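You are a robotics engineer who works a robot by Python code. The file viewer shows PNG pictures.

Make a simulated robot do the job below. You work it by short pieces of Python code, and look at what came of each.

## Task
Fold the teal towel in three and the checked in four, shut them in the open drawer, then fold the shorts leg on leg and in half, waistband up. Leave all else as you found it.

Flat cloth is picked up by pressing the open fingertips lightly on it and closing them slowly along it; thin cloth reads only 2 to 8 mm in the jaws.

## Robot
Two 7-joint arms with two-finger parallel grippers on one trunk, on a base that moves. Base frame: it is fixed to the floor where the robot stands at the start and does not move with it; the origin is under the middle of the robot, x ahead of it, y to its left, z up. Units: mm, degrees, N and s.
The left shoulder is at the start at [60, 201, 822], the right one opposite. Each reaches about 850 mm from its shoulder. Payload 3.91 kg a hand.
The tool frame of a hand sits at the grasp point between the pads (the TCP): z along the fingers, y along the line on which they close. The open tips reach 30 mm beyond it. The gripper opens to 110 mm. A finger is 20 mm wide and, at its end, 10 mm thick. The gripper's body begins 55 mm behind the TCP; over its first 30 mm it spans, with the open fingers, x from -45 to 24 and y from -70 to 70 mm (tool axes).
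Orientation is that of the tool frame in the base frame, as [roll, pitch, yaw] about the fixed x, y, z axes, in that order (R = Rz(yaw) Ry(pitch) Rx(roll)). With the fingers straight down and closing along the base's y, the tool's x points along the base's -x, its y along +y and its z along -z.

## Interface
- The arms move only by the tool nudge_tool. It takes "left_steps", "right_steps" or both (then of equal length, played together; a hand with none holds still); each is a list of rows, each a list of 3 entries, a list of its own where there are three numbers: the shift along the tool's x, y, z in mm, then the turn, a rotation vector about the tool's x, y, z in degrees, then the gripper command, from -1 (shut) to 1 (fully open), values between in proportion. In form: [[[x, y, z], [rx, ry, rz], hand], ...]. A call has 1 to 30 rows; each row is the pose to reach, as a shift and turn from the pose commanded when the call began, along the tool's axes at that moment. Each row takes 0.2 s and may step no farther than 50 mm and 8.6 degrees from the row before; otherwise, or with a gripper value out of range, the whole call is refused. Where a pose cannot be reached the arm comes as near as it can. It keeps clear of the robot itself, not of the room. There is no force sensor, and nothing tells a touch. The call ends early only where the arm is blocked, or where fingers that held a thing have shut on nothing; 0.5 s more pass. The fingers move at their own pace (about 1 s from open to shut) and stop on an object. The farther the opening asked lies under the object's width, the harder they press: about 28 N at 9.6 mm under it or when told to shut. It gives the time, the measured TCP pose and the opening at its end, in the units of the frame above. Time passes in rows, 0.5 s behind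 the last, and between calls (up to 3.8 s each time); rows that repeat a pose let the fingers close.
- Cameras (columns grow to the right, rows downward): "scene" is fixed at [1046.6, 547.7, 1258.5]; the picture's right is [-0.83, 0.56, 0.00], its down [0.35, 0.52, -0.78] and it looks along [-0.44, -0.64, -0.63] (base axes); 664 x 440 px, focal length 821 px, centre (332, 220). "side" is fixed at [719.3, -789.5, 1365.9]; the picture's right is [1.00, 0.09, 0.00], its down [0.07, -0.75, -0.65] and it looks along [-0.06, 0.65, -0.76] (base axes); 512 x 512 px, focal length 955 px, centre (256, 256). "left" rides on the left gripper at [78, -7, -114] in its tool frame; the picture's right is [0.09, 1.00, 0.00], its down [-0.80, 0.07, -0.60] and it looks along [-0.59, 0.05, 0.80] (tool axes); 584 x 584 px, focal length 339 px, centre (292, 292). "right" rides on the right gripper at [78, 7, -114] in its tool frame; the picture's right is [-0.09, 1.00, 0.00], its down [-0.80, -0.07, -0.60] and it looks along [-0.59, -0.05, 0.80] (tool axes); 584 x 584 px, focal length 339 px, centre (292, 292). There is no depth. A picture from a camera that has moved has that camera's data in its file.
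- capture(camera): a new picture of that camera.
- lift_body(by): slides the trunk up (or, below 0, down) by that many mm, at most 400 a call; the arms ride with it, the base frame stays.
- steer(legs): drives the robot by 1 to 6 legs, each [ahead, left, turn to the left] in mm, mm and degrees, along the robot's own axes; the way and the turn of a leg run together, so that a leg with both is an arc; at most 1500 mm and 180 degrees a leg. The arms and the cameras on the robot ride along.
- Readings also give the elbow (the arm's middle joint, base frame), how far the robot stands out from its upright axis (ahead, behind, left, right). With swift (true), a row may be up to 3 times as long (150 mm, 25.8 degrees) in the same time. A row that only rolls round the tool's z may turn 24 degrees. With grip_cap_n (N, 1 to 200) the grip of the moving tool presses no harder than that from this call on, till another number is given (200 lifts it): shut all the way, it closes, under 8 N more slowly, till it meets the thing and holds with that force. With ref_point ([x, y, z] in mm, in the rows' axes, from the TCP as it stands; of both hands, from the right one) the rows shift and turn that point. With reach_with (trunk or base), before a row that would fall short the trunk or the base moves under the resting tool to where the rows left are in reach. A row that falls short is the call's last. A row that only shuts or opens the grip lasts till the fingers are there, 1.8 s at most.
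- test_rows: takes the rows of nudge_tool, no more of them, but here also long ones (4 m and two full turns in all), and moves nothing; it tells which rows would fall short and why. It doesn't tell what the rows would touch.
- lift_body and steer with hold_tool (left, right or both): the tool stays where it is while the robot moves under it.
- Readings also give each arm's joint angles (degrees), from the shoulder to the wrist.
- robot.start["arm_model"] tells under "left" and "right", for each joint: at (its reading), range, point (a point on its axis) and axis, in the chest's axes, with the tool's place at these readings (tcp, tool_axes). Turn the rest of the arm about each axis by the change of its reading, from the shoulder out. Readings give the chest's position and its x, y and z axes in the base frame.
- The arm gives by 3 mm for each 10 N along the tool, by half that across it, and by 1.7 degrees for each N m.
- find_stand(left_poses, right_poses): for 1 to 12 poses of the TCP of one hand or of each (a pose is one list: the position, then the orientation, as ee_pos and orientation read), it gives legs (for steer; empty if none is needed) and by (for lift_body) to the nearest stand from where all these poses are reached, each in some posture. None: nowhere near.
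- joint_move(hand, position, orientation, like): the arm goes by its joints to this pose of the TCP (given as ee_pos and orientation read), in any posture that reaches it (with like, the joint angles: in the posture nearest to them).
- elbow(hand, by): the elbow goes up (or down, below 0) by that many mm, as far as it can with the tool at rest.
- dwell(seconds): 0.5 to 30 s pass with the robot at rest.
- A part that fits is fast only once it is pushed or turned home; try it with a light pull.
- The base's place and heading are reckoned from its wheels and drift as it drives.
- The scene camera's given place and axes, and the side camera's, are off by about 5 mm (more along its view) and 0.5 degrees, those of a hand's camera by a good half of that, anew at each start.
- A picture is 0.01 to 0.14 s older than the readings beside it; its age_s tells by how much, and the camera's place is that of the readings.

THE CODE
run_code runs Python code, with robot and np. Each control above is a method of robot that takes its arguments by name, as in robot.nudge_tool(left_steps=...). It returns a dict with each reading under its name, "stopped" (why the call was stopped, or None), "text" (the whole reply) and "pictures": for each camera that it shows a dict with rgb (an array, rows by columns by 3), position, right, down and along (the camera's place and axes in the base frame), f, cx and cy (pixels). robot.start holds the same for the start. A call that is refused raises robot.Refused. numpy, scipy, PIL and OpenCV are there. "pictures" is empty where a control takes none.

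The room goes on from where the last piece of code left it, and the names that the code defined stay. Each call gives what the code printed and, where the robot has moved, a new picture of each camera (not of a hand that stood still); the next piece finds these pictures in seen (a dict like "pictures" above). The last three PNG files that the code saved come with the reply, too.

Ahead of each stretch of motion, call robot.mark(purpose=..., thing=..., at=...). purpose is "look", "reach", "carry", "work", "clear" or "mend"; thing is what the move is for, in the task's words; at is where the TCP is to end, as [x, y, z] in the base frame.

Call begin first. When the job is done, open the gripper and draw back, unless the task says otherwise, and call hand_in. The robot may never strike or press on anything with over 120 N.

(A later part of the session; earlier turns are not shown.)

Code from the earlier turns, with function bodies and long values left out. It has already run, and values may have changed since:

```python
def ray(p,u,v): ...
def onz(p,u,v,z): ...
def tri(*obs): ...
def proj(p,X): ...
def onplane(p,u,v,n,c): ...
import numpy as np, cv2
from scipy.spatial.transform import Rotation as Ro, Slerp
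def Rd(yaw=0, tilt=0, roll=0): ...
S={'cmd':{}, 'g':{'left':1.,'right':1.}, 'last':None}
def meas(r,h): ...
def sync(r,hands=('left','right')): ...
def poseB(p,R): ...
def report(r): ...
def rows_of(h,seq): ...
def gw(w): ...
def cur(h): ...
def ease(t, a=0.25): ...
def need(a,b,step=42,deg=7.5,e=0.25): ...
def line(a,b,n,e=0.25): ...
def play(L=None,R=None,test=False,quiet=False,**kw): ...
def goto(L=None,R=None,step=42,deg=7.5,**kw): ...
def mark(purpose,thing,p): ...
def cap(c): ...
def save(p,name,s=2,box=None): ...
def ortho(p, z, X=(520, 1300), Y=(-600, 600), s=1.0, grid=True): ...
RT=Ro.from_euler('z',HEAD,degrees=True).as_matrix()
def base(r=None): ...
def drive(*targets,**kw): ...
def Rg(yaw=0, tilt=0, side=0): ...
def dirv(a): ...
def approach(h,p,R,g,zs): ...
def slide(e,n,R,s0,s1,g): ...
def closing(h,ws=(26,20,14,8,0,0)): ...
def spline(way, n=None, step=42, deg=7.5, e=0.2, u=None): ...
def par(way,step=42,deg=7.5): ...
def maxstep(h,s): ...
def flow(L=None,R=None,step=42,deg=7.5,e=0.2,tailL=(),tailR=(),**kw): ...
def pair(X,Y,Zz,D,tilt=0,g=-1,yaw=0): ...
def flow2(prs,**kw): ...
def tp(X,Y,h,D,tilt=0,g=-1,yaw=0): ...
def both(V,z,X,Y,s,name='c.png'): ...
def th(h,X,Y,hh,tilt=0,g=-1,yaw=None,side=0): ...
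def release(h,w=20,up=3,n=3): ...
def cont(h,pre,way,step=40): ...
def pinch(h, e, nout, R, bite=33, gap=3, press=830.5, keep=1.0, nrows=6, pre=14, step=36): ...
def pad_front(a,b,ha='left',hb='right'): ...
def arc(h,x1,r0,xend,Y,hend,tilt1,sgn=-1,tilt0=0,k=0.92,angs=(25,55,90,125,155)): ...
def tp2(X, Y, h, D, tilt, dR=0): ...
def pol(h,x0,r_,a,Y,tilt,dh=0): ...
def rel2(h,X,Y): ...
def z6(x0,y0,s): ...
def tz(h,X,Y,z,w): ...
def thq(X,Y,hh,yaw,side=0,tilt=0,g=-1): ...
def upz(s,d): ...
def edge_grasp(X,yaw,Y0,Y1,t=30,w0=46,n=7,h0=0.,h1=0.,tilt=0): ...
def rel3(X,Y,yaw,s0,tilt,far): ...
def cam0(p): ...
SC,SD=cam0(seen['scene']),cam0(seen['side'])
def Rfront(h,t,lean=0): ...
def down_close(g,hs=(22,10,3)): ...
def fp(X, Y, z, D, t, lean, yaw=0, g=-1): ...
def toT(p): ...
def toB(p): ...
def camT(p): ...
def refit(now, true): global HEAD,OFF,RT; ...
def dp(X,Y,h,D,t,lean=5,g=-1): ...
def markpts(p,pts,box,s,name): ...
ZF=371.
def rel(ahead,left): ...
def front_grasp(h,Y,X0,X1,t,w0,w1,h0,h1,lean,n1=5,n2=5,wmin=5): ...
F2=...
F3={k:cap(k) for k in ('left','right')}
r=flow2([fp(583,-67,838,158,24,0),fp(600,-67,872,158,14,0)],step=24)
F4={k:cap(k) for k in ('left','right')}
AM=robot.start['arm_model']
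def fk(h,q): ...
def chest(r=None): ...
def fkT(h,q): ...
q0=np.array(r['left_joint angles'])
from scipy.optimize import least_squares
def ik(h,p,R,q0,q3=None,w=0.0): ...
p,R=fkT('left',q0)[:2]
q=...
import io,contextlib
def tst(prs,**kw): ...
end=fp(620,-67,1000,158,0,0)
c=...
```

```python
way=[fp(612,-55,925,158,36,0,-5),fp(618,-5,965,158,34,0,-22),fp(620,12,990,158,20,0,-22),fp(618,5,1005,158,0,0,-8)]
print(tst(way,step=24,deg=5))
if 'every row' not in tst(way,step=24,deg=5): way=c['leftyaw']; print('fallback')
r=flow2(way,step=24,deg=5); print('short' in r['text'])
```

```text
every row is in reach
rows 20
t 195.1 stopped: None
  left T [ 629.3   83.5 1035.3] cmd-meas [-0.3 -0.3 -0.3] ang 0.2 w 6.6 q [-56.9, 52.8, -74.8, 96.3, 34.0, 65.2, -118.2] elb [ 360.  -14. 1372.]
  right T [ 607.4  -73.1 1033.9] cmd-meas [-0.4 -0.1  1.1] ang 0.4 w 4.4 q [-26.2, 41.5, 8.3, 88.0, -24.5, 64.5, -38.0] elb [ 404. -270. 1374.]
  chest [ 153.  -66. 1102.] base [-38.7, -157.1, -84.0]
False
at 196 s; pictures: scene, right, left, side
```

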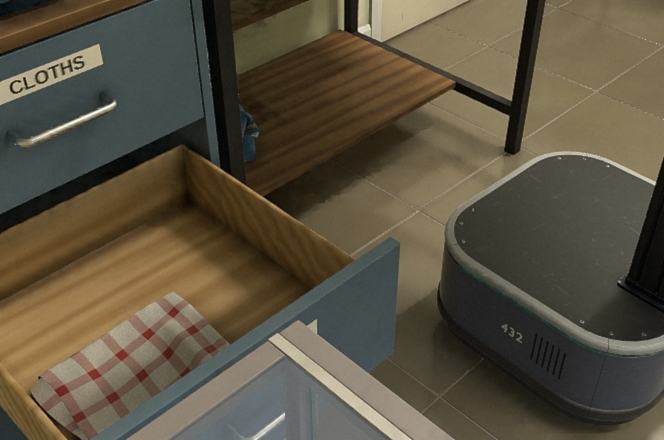

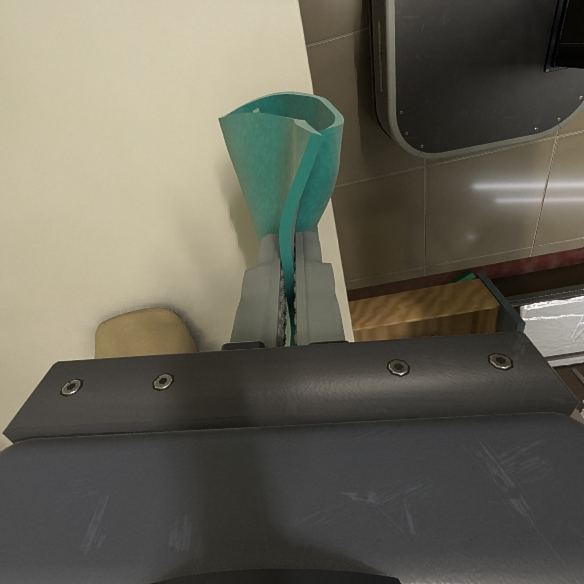

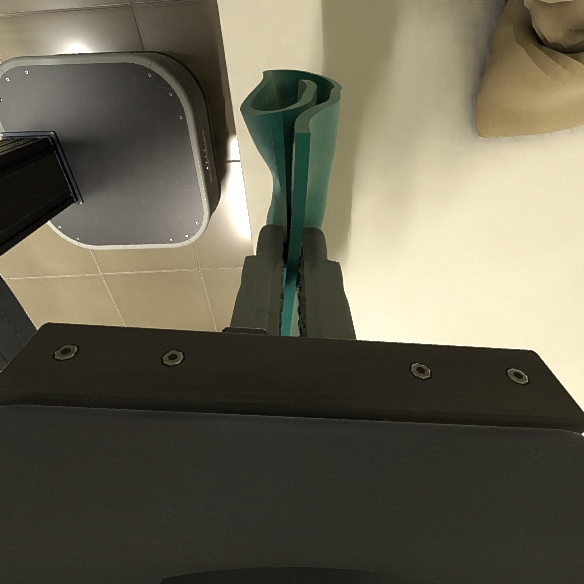

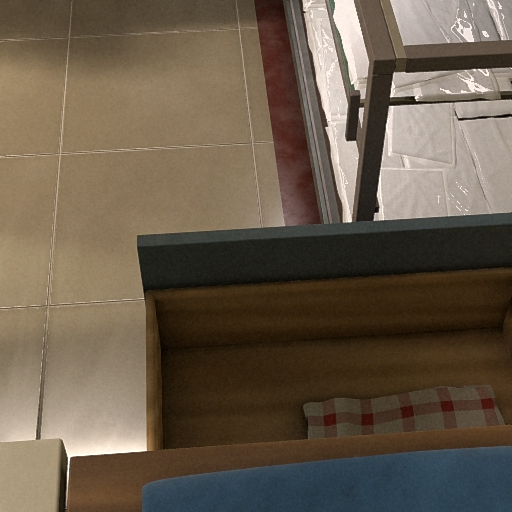

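```python
F5={k:cap(k) for k in ('left','right')}
def gam(a,g=0.65): return np.clip((a/255.)**g*255,0,255).astype(np.uint8)
save(F5['right'],'a.png',5,(200,75,370,345));save(gam(F5['left']['rgb']),'b.png',5,(220,55,370,345))
```

```text
at 196 s; pictures: a.png, b.png
```

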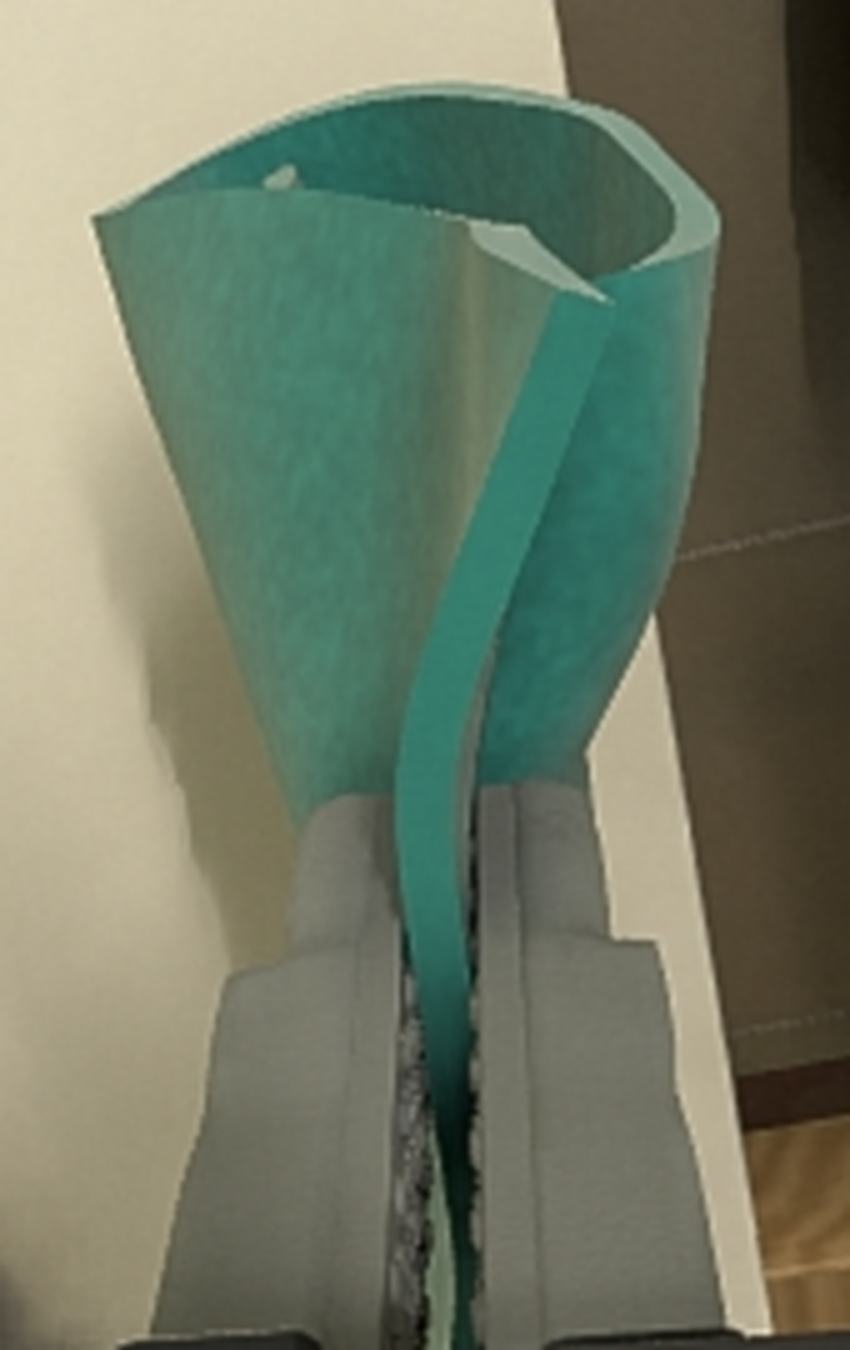

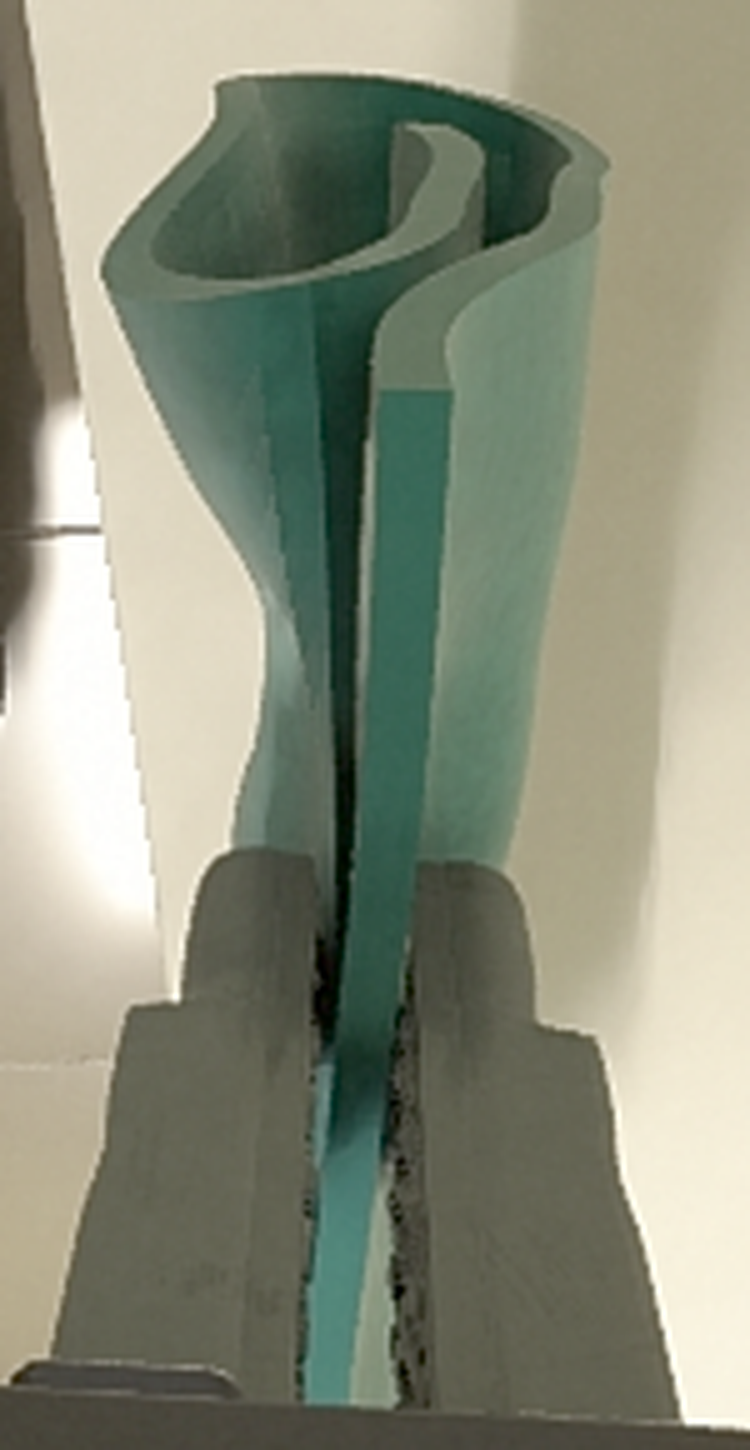

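```python
_play=play
def play(L=None,R=None,test=False,**kw):
    r=_play(L,R,test=test,**kw)
    if not test and ('out of reach' in r['text'] or 'short by' in r['text']):
        print([l for l in r['text'].split('\n') if 'reach' in l or 'short' in l]); sync(r); raise RuntimeError('fell short')
    return r
r=drive((212,172,82.5))
```

```text
legs [[223.3 154.6  84.6]]
t 199.8 stopped: None
  left T [  79.8  660.6 1035.1] cmd-meas [0. 0. 0.] ang 0.0 w 6.6 q [-56.9, 52.9, -74.8, 96.3, 34.0, 65.3, -118.0] elb [ 167.  389. 1371.]
  right T [ 235.6  632.7 1034.3] cmd-meas [0. 0. 0.] ang 0.0 w 4.4 q [-26.2, 41.4, 8.3, 88.0, -24.5, 64.6, -37.9] elb [ 425.  423. 1374.]
  chest [ 210.  179. 1102.] base [214.1, -187.1, 3.6]
base T [212.7 179.1  85.5] out [530.0, 290.0, 300.0, 300.0]
at 200 s; pictures: scene, right, left, side
```

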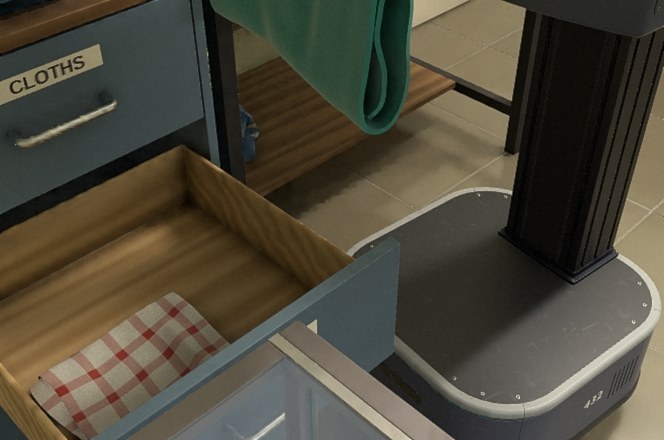

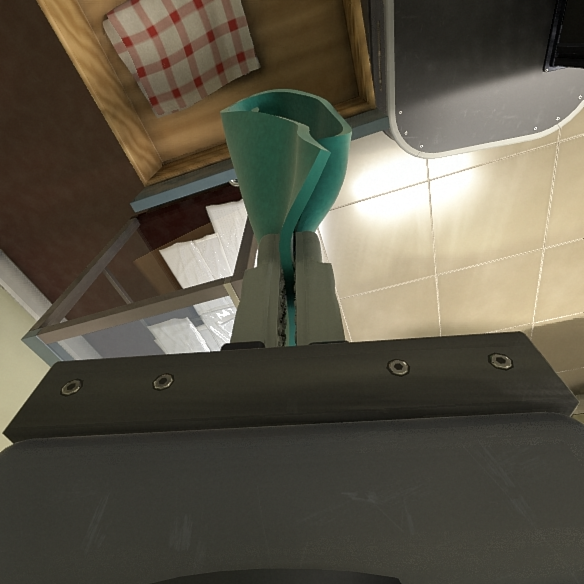

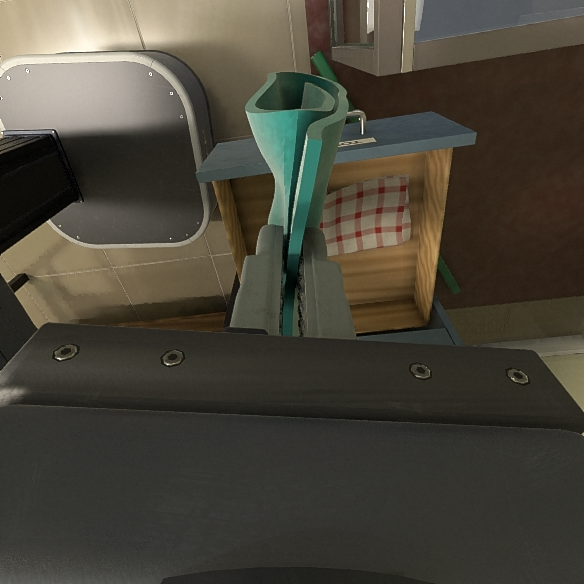

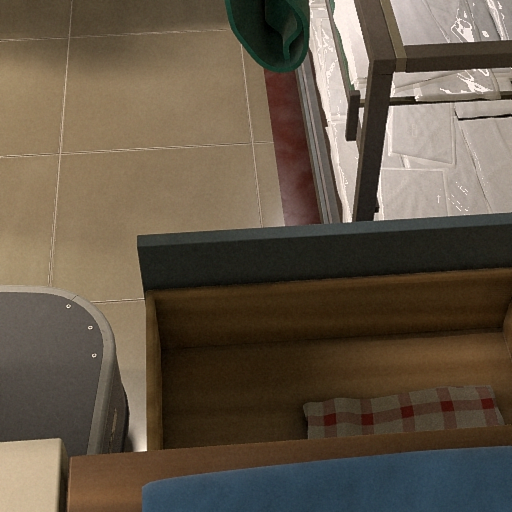

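```python
rawD2=dict(seen); G1={k:camT(v) for k,v in rawD2.items() if k in('left','right')}
a=[onz(G1['left'],*uv,557) for uv in ((195,172),(476.5,132))]; b=[onz(G1['right'],*uv,557) for uv in ((389,125),(134,211.5))]
print(a,b)
refit([(a[0]+b[0])/2,(a[1]+b[1])/2],[(165.5,494.5),(165.5,962)])
G1={k:camT(v) for k,v in rawD2.items() if k in('left','right')}
print(base(), 'checked near edge',onz(G1['right'],260,68,380),onz(G1['right'],241,1,380))
print('loop bottom left end',[onplane(SC,378,133,np.array([1,0,0.]),x) for x in (20,40,60)], cur('left')[0])
save(seen['scene'],'a.png',4,(200,0,430,150))
```

```text
[array([168.2, 485.2, 557. ]), array([145.4, 952.1, 557. ])] [array([166.1, 488.4, 557. ]), array([142.9, 955.5, 557. ])]
HEAD -79.11 OFF [ 28.3 -10.    0. ] res [array([-0., -0.]), array([0., 0.])]
(np.float64(195.84505243398914), np.float64(184.86286520631128), np.float64(82.71203671149499)) checked near edge [293.8 678.9 380. ] [393.9 675.2 380. ]
loop bottom left end [array([ 20. , 709.3, 893.6]), array([ 40. , 686.9, 874. ]), array([ 60. , 664.5, 854.5])] [  86.8  672.3 1035.1]
at 200 s; pictures: a.png
```

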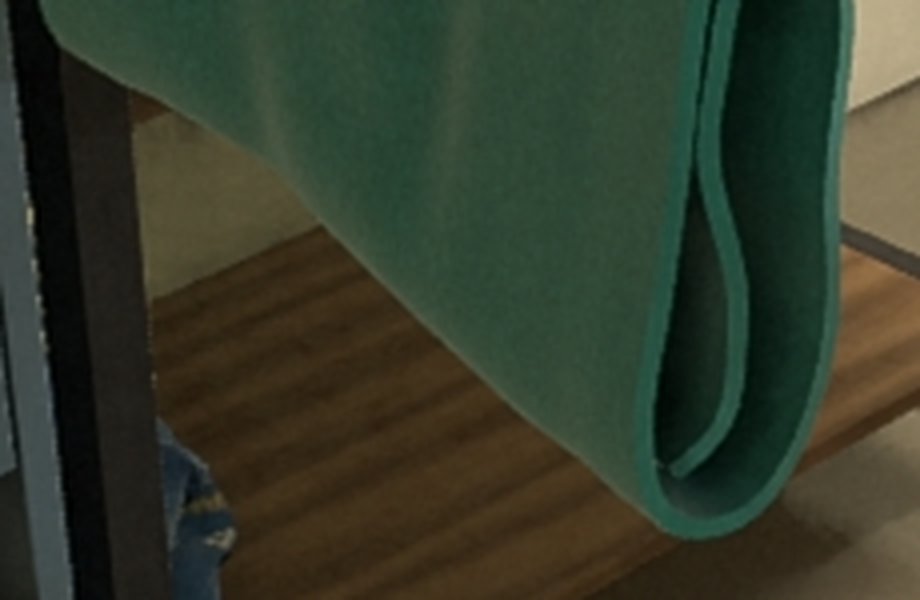

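```python
r=robot.lift_body(by=-245); sync(r); report(r)
def dq(X,Y,h,t,g=-1): return fp(X,Y,ZF+h,158,t,0,90,g)
way1=[fp(300,590,735,158,0,0,86),dq(362,548,270,0),dq(380,545,150,0)]
way2=[dq(382,552,122,-3),dq(384,580,100,-10),dq(385,615,62,-18),dq(385,636,32,-23),dq(385,641,19,-25)]
print(tst(way1+way2))
if 'every row' in tst(way1+way2):
    r=flow2(way1,step=32)
```

```text
t 203.3 stopped: None
  left T [ 87.  671.9 791. ] cmd-meas [0. 0. 0.] ang 0.0 w 6.6 q [-57.0, 52.8, -74.9, 96.1, 33.8, 65.5, -117.8] elb [ 160.  395. 1126.]
  right T [241.1 636.5 789.9] cmd-meas [0. 0. 0.] ang 0.0 w 4.4 q [-26.3, 41.3, 8.1, 87.9, -24.3, 64.8, -38.1] elb [ 420.  417. 1129.]
  chest [193. 185. 857.] base [214.1, -187.1, 3.6]
every row is in reach
rows 17
t 208.7 stopped: None
  left T [300.5 545.6 550.2] cmd-meas [ 0.5 -0.6  0.8] ang 0.2 w 6.6 q [-71.9, 86.3, -48.4, 99.6, 66.4, 42.0, -91.3] elb [305. 336. 988.]
  right T [458.8 545.8 550.4] cmd-meas [ 0.2 -0.8  0.6] ang 0.2 w 4.4 q [-0.1, 51.3, -10.5, 115.6, -46.6, 16.3, -58.1] elb [ 504.  471. 1056.]
  chest [194. 185. 857.] base [214.1, -187.1, 3.6]
at 209 s; pictures: scene, right, left, side
```

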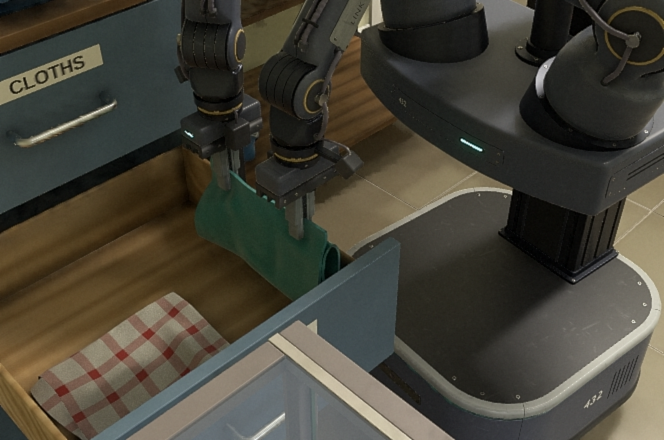

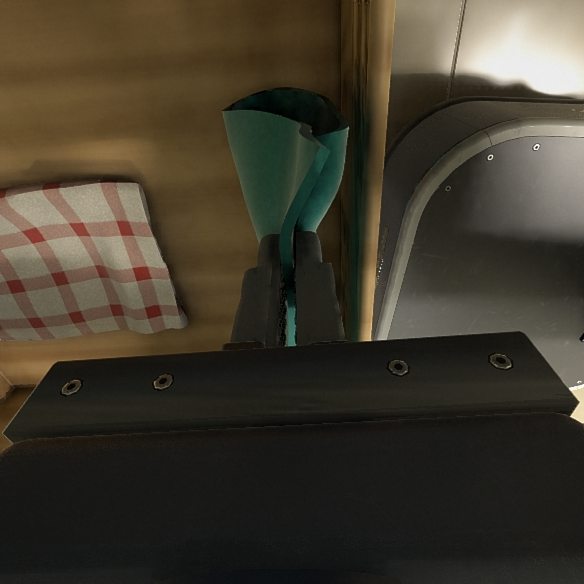

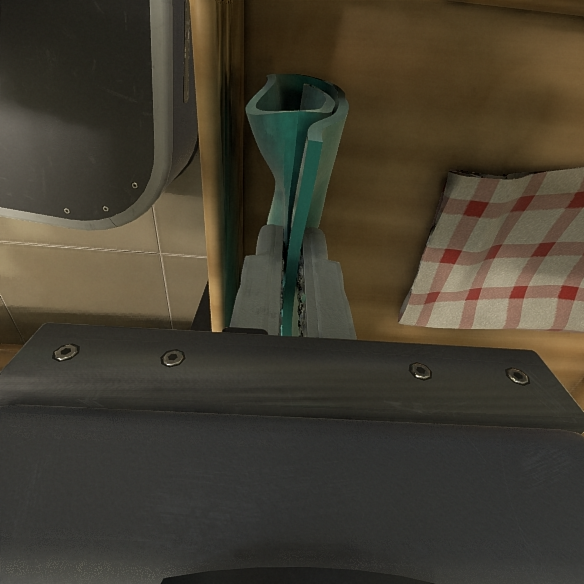

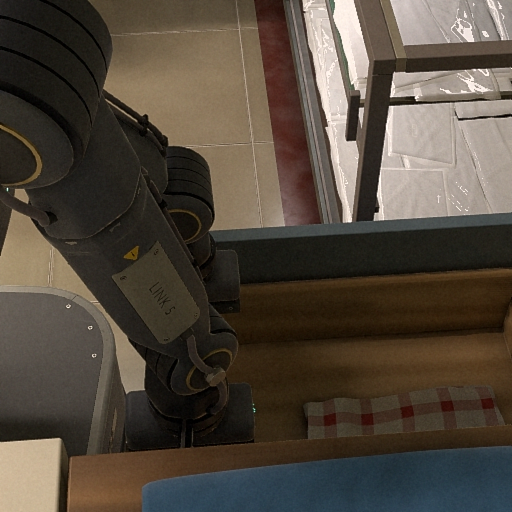

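```python
G2={k:camT(v) for k,v in seen.items() if k in('left','right')}
print('wall foot',onz(G2['left'],245,30,371),onz(G2['right'],341,40,371),'checked edge',onz(G2['left'],448,173,378),onz(G2['left'],399,324,378),onz(G2['right'],138,183,378),onz(G2['right'],188,325,378))
r=flow2(way2,step=20,e=0.15)
G3={k:cap(k) for k in ('left','right')}
for k in G3: G3[k]['rgb']=gam(G3[k]['rgb'])
both(G3,385,(200,580),(490,760),2.2)
```

```text
wall foot [218.4 505.6 371. ] [533.7 504.4 371. ] checked edge [298.2 674.9 378. ] [465.8 680.1 378. ] [451.4 677.1 378. ] [289.4 678.6 378. ]
rows 11
t 211.5 stopped: None
  left T [304.6 654.5 417. ] cmd-meas [ 1.4 -0.8  0.2] ang 0.2 w 6.4 q [-32.0, 110.9, -51.1, 37.5, 52.6, 74.9, -75.9] elb [231. 509. 801.]
  right T [462.7 654.2 417. ] cmd-meas [ 1.3 -0.5  0.2] ang 0.3 w 4.4 q [11.0, 88.8, 4.1, 53.1, -32.9, 64.9, -81.3] elb [503. 539. 842.]
  chest [194. 185. 857.] base [214.1, -187.1, 3.6]
at 212 s; pictures: scene, right, left, side, c.png
```

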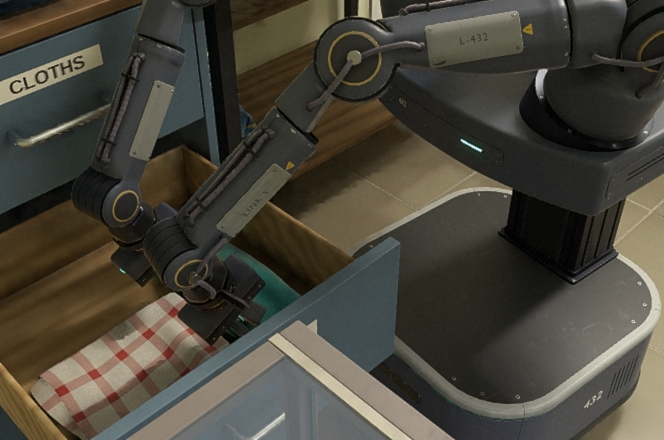

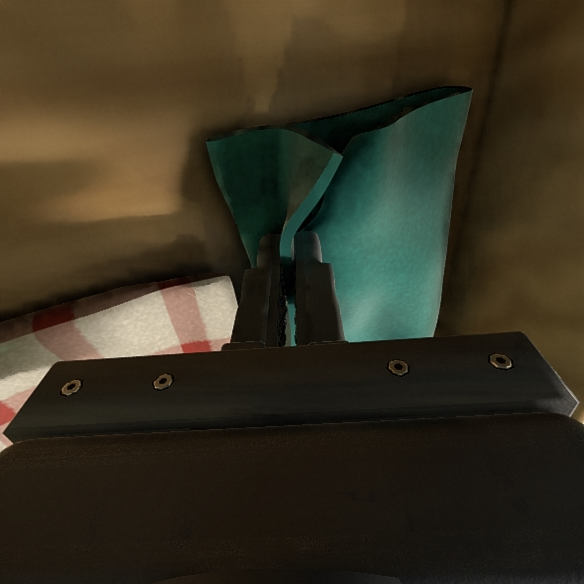

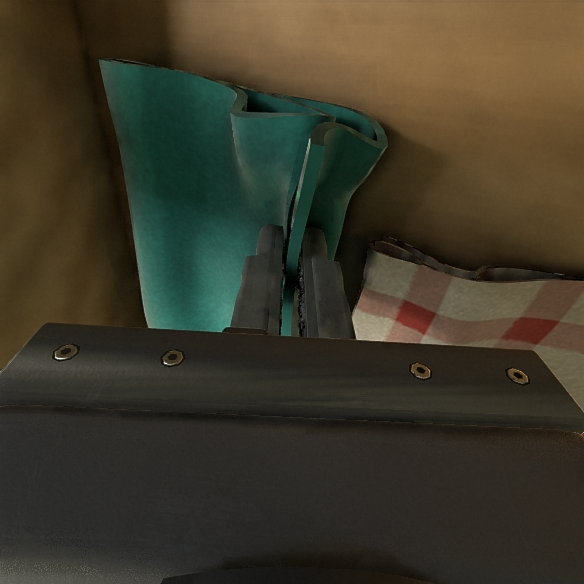

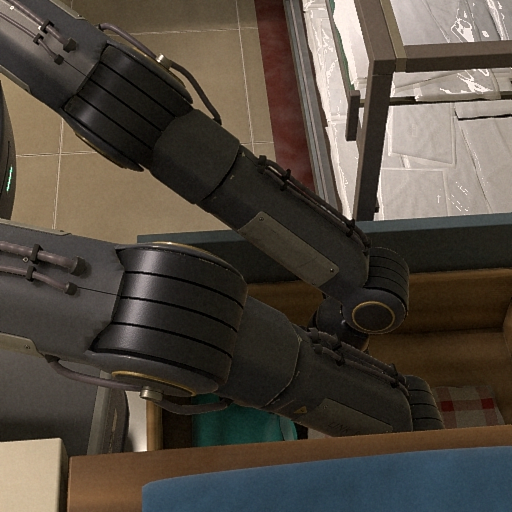

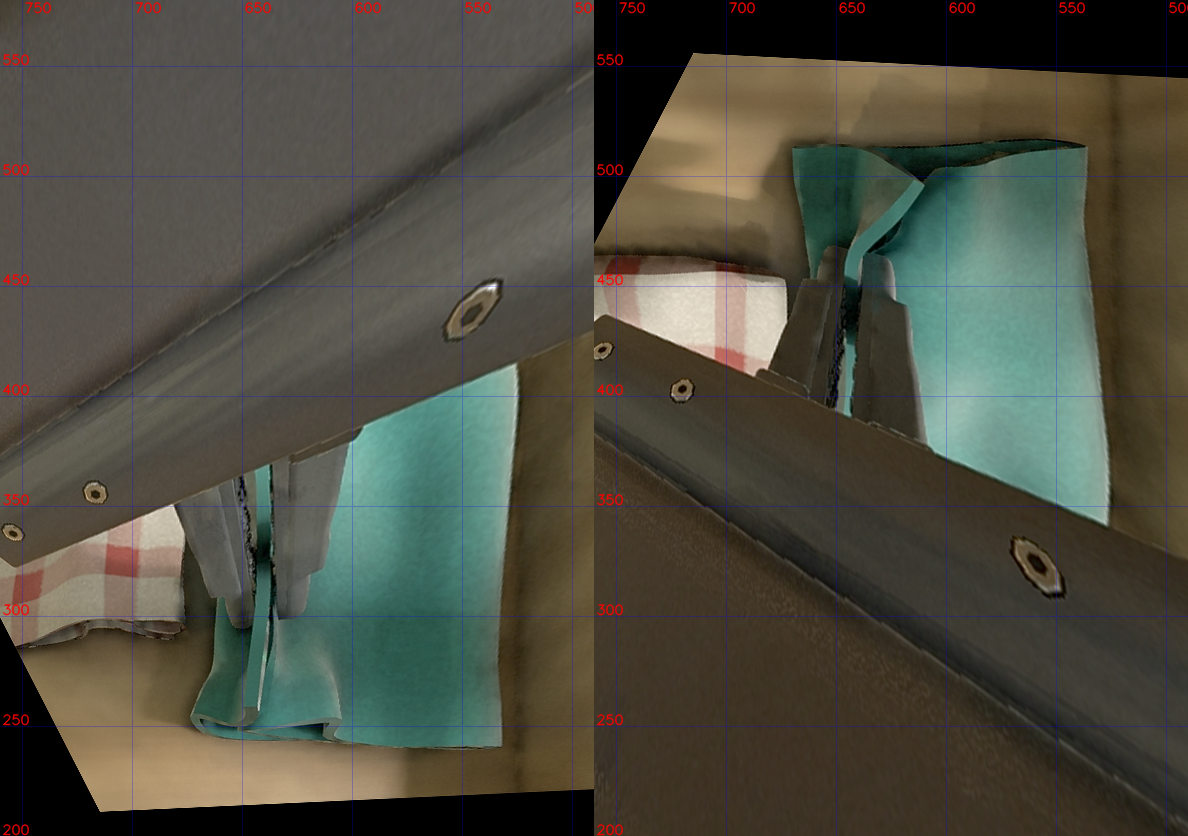

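```python
mark('clear','teal towel',[365,620,600])
prof=[(647,18,-26,-1),(652,18,-26,gw(16)),(654,19,-24,gw(24)),(658,20,-20,gw(26)),(665,21,-15,gw(26)),(673,22,-10,gw(26)),(682,23,-6,gw(26)),(690,25,-3,gw(26)),(693,40,-2,gw(26)),(680,66,-1,gw(26))]
sq=[dq(385,y,hh,t,g) for y,hh,t,g in prof]
sl=[s[0] for s in sq]; sr=[s[1] for s in sq]
upw=[dq(378,630,92,0,gw(26)),dq(368,600,125,0,gw(26)),dq(360,595,175,0,gw(26))]
sl+=spline([sl[-1]]+[w[0] for w in upw],6); sr+=spline([sr[-1]]+[w[1] for w in upw],6)
print(maxstep('left',sl))
t=play(sl,sr,test=True)
if 'every row' in t['text']:
    r=play(sl,sr)
    G4={k:cap(k) for k in ('left','right')}
    for k in G4: G4[k]['rgb']=gam(G4[k]['rgb'])
    both(G4,385,(200,580),(490,800),2.0)
```

```text
(np.float64(32.58755298637269), np.float64(5.000000000000002))
every row is in reach
t 215.3 stopped: None
  left T [280.1 595.1 575.2] cmd-meas [ 0.9 -0.1  0.8] ang 0.2 w 25.5 q [-65.3, 83.0, -52.0, 95.9, 60.4, 45.4, -92.6] elb [ 288.  373. 1001.]
  right T [437.8 595.2 576. ] cmd-meas [ 1.2 -0.2 -0. ] ang 0.1 w 26.4 q [-0.3, 50.5, -3.6, 107.4, -40.5, 27.2, -61.8] elb [ 505.  468. 1060.]
  chest [194. 185. 857.] base [214.1, -187.1, 3.6]
at 215 s; pictures: scene, right, left, side, c.png
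```

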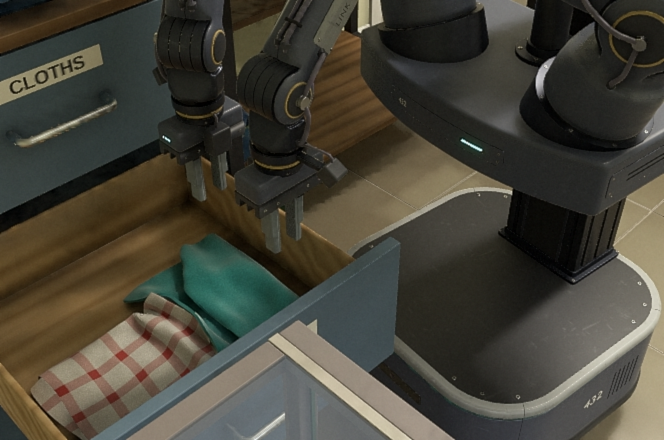

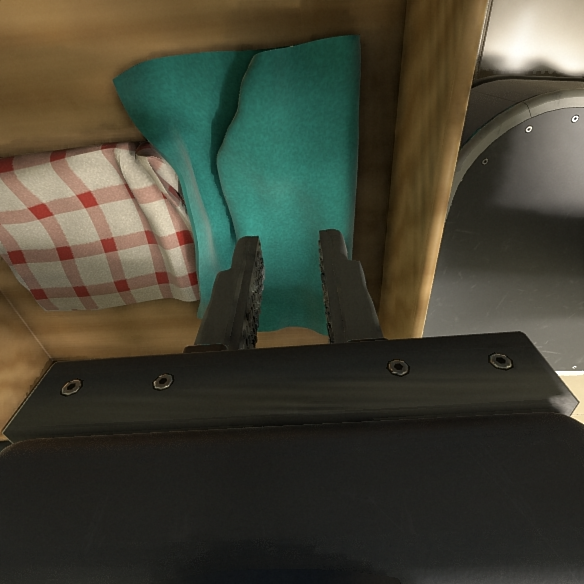

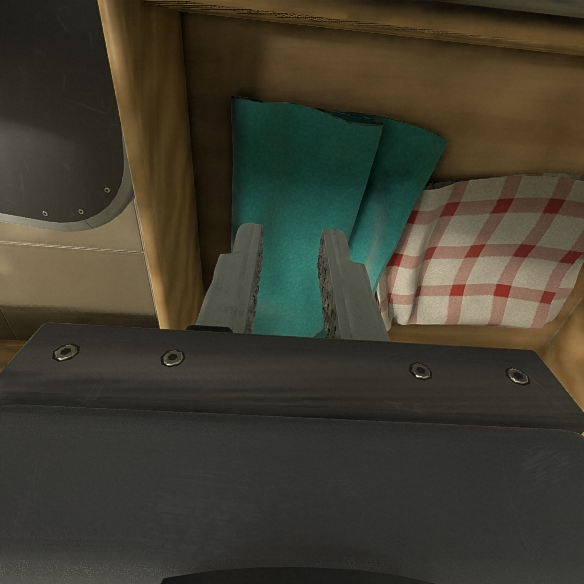

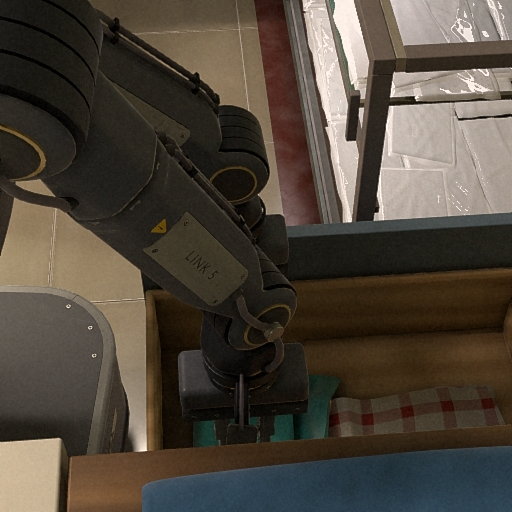

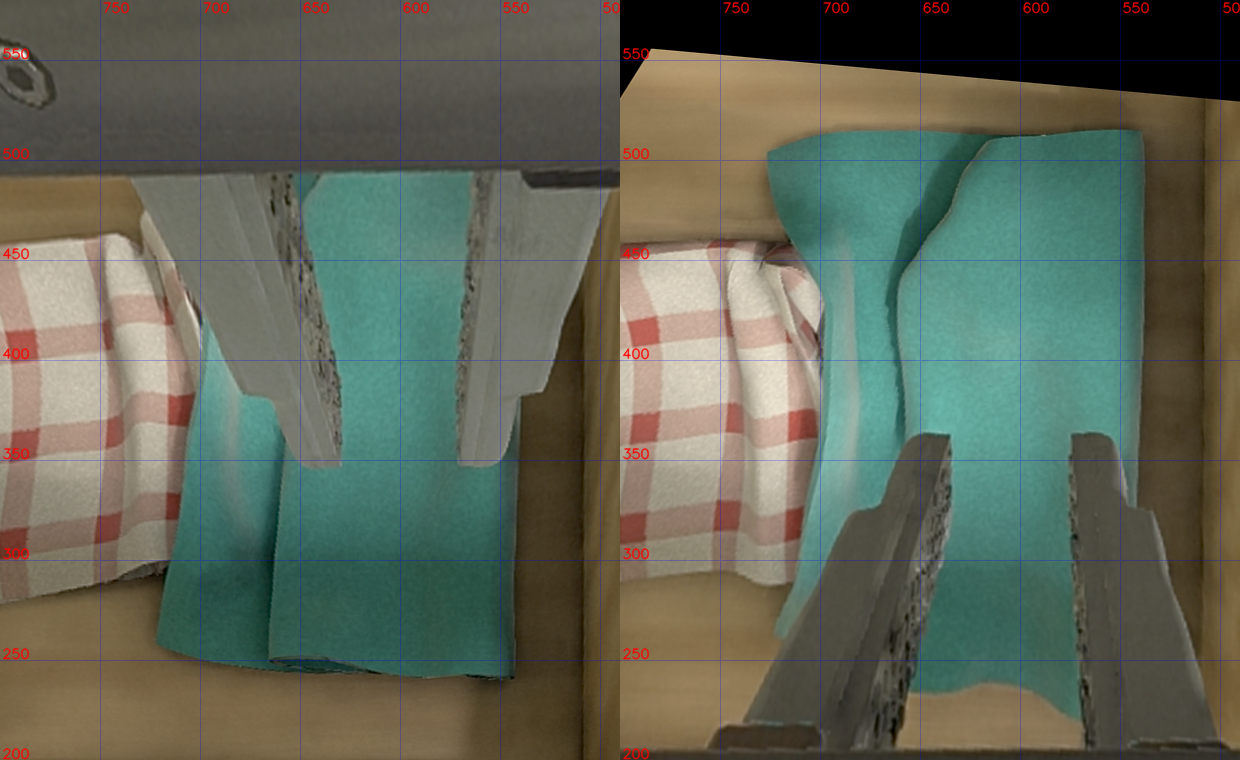

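```python
SCn=cam0(seen['scene']); SDn=cam0(seen['side'])
save(gam(SCn['rgb']),'a.png',5,(100,215,320,375)); save(G4['right'],'b.png',4,(90,20,380,345)); save(G4['left'],'c.png',4,(215,80,480,345))
print('nose right corner',tri((SCn,183,247),(G4['right'],252,57)))
print('loop right corner',tri((SCn,213,235),(G4['right'],358,37)))
print('flap right corner',tri((SCn,124,300),(G4['right'],113,80)))
print('nose mid',tri((SCn,184,289),(G4['right'],217,160)))
print('nose left',tri((G4['left'],382,125),(SDn,293,385)))
```

```text
nose right corner (array([508.3, 614.3, 409.4]), [1.9, 1.9])
loop right corner (array([515.4, 544.6, 390.3]), [3.7, 3.7])
flap right corner (array([503.7, 730.3, 376.4]), [0.0, 0.0])
nose mid (array([441.9, 659.3, 394.5]), [1.5, 1.5])
nose left (array([254.3, 669.3, 363.3]), [1.0, 1.0])
at 215 s; pictures: a.png, b.png, c.png
```

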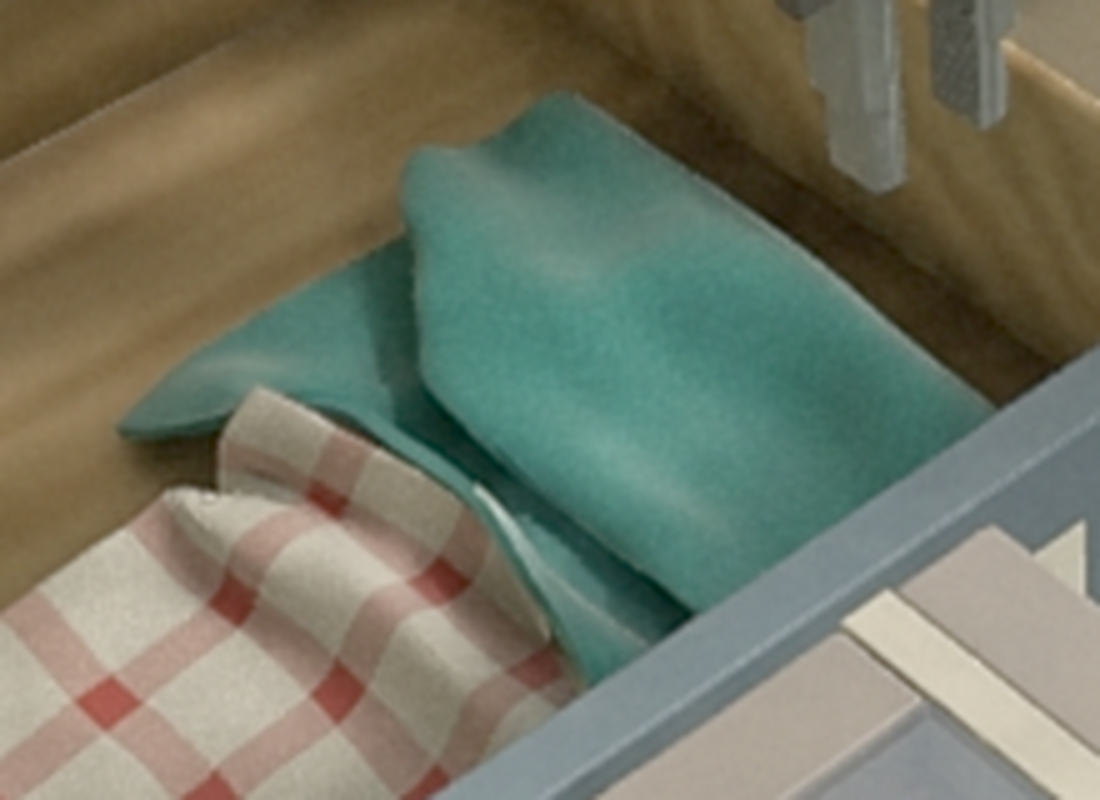

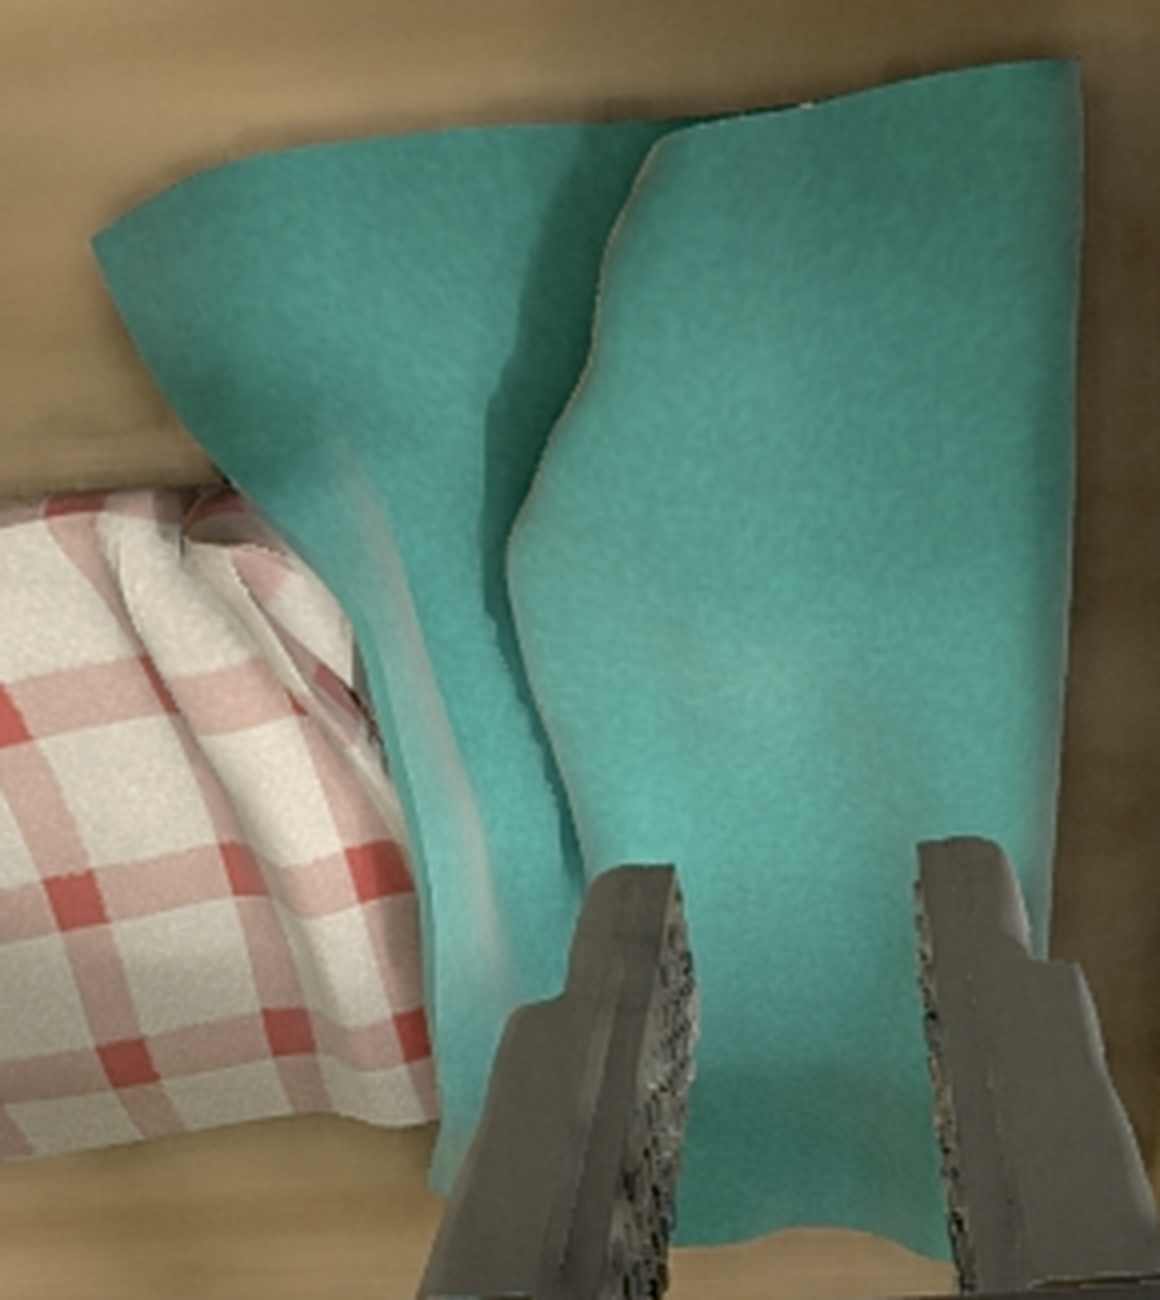

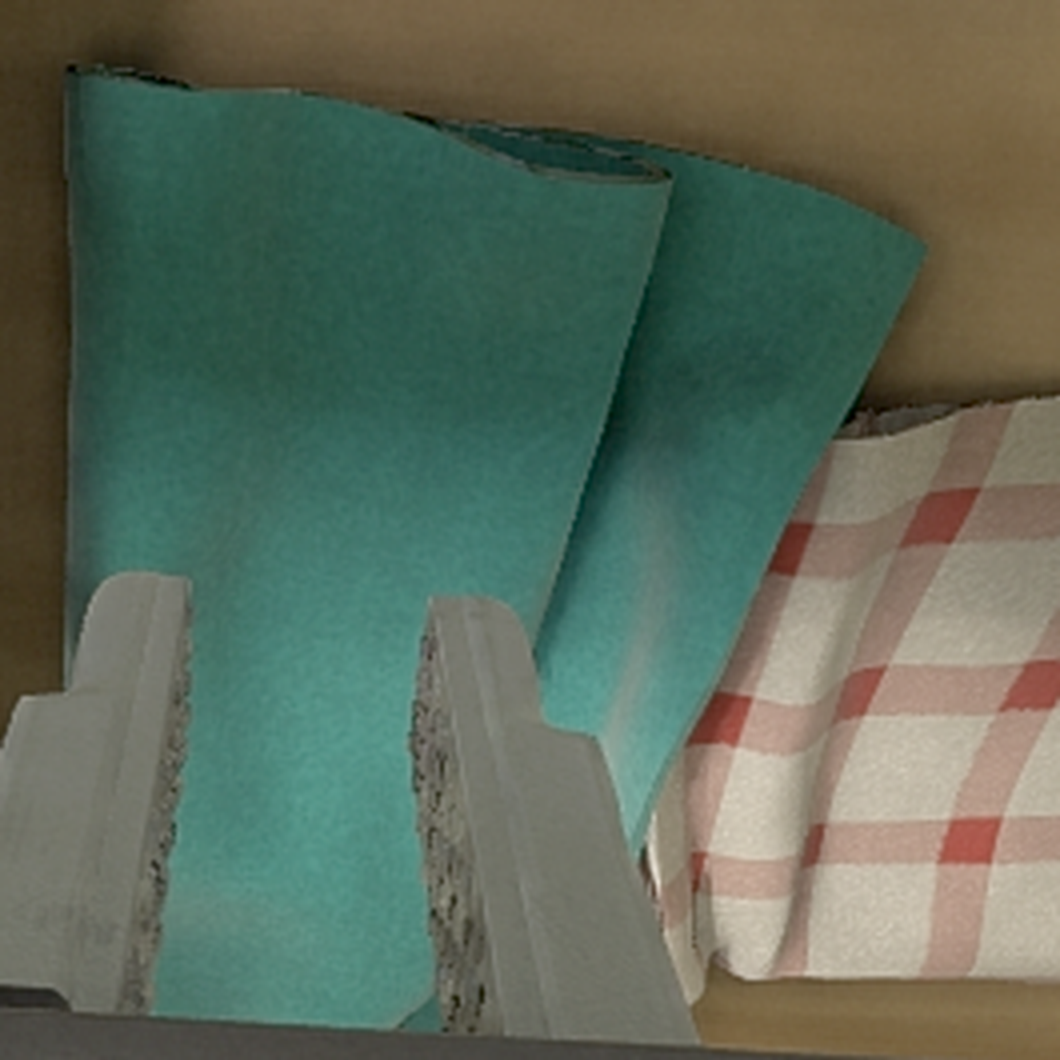

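```python
def dh(h,X,Y,z,w,t=0):
    R=Ro.from_euler('z',90,degrees=True).as_matrix()@Rfront(h,t,0)
    return (np.array([X,Y,z],float)-30*R[:,2],R,gw(w))
mark('mend','teal towel, slid layers',[472,622,410])
wl=[dh('left',300,635,480,54),dh('left',302,648,420,54)]; wr=[dh('right',464,610,480,60),dh('right',472,622,425,64)]
t=flow(wl+[dh('left',302,648,379,54),dh('left',302,690,392,0,-25)],wr+[dh('right',472,622,381,64),dh('right',470,690,392,0,-25)],test=True)
if 'every row' in t['text']:
    r=flow(wl,wr,step=28)
    G5={k:cap(k) for k in ('left','right')}
    for k in G5: G5[k]['rgb']=gam(G5[k]['rgb'])
    both(G5,390,(200,580),(520,760),2.4)
```

```text
rows 10
every row is in reach
rows 7
t 217.0 stopped: None
  left T [300.9 648.9 448.5] cmd-meas [ 1.1 -0.9  1.5] ang 0.1 w 53.9 q [-52.1, 101.4, -49.2, 72.5, 62.4, 42.5, -88.1] elb [292. 436. 885.]
  right T [471.4 622.1 453.7] cmd-meas [ 0.6 -0.1  1.3] ang 0.1 w 63.8 q [7.4, 70.0, -6.1, 91.4, -43.7, 20.7, -65.0] elb [517. 520. 952.]
  chest [194. 185. 858.] base [214.1, -187.1, 3.6]
at 217 s; pictures: scene, right, left, side, c.png
```

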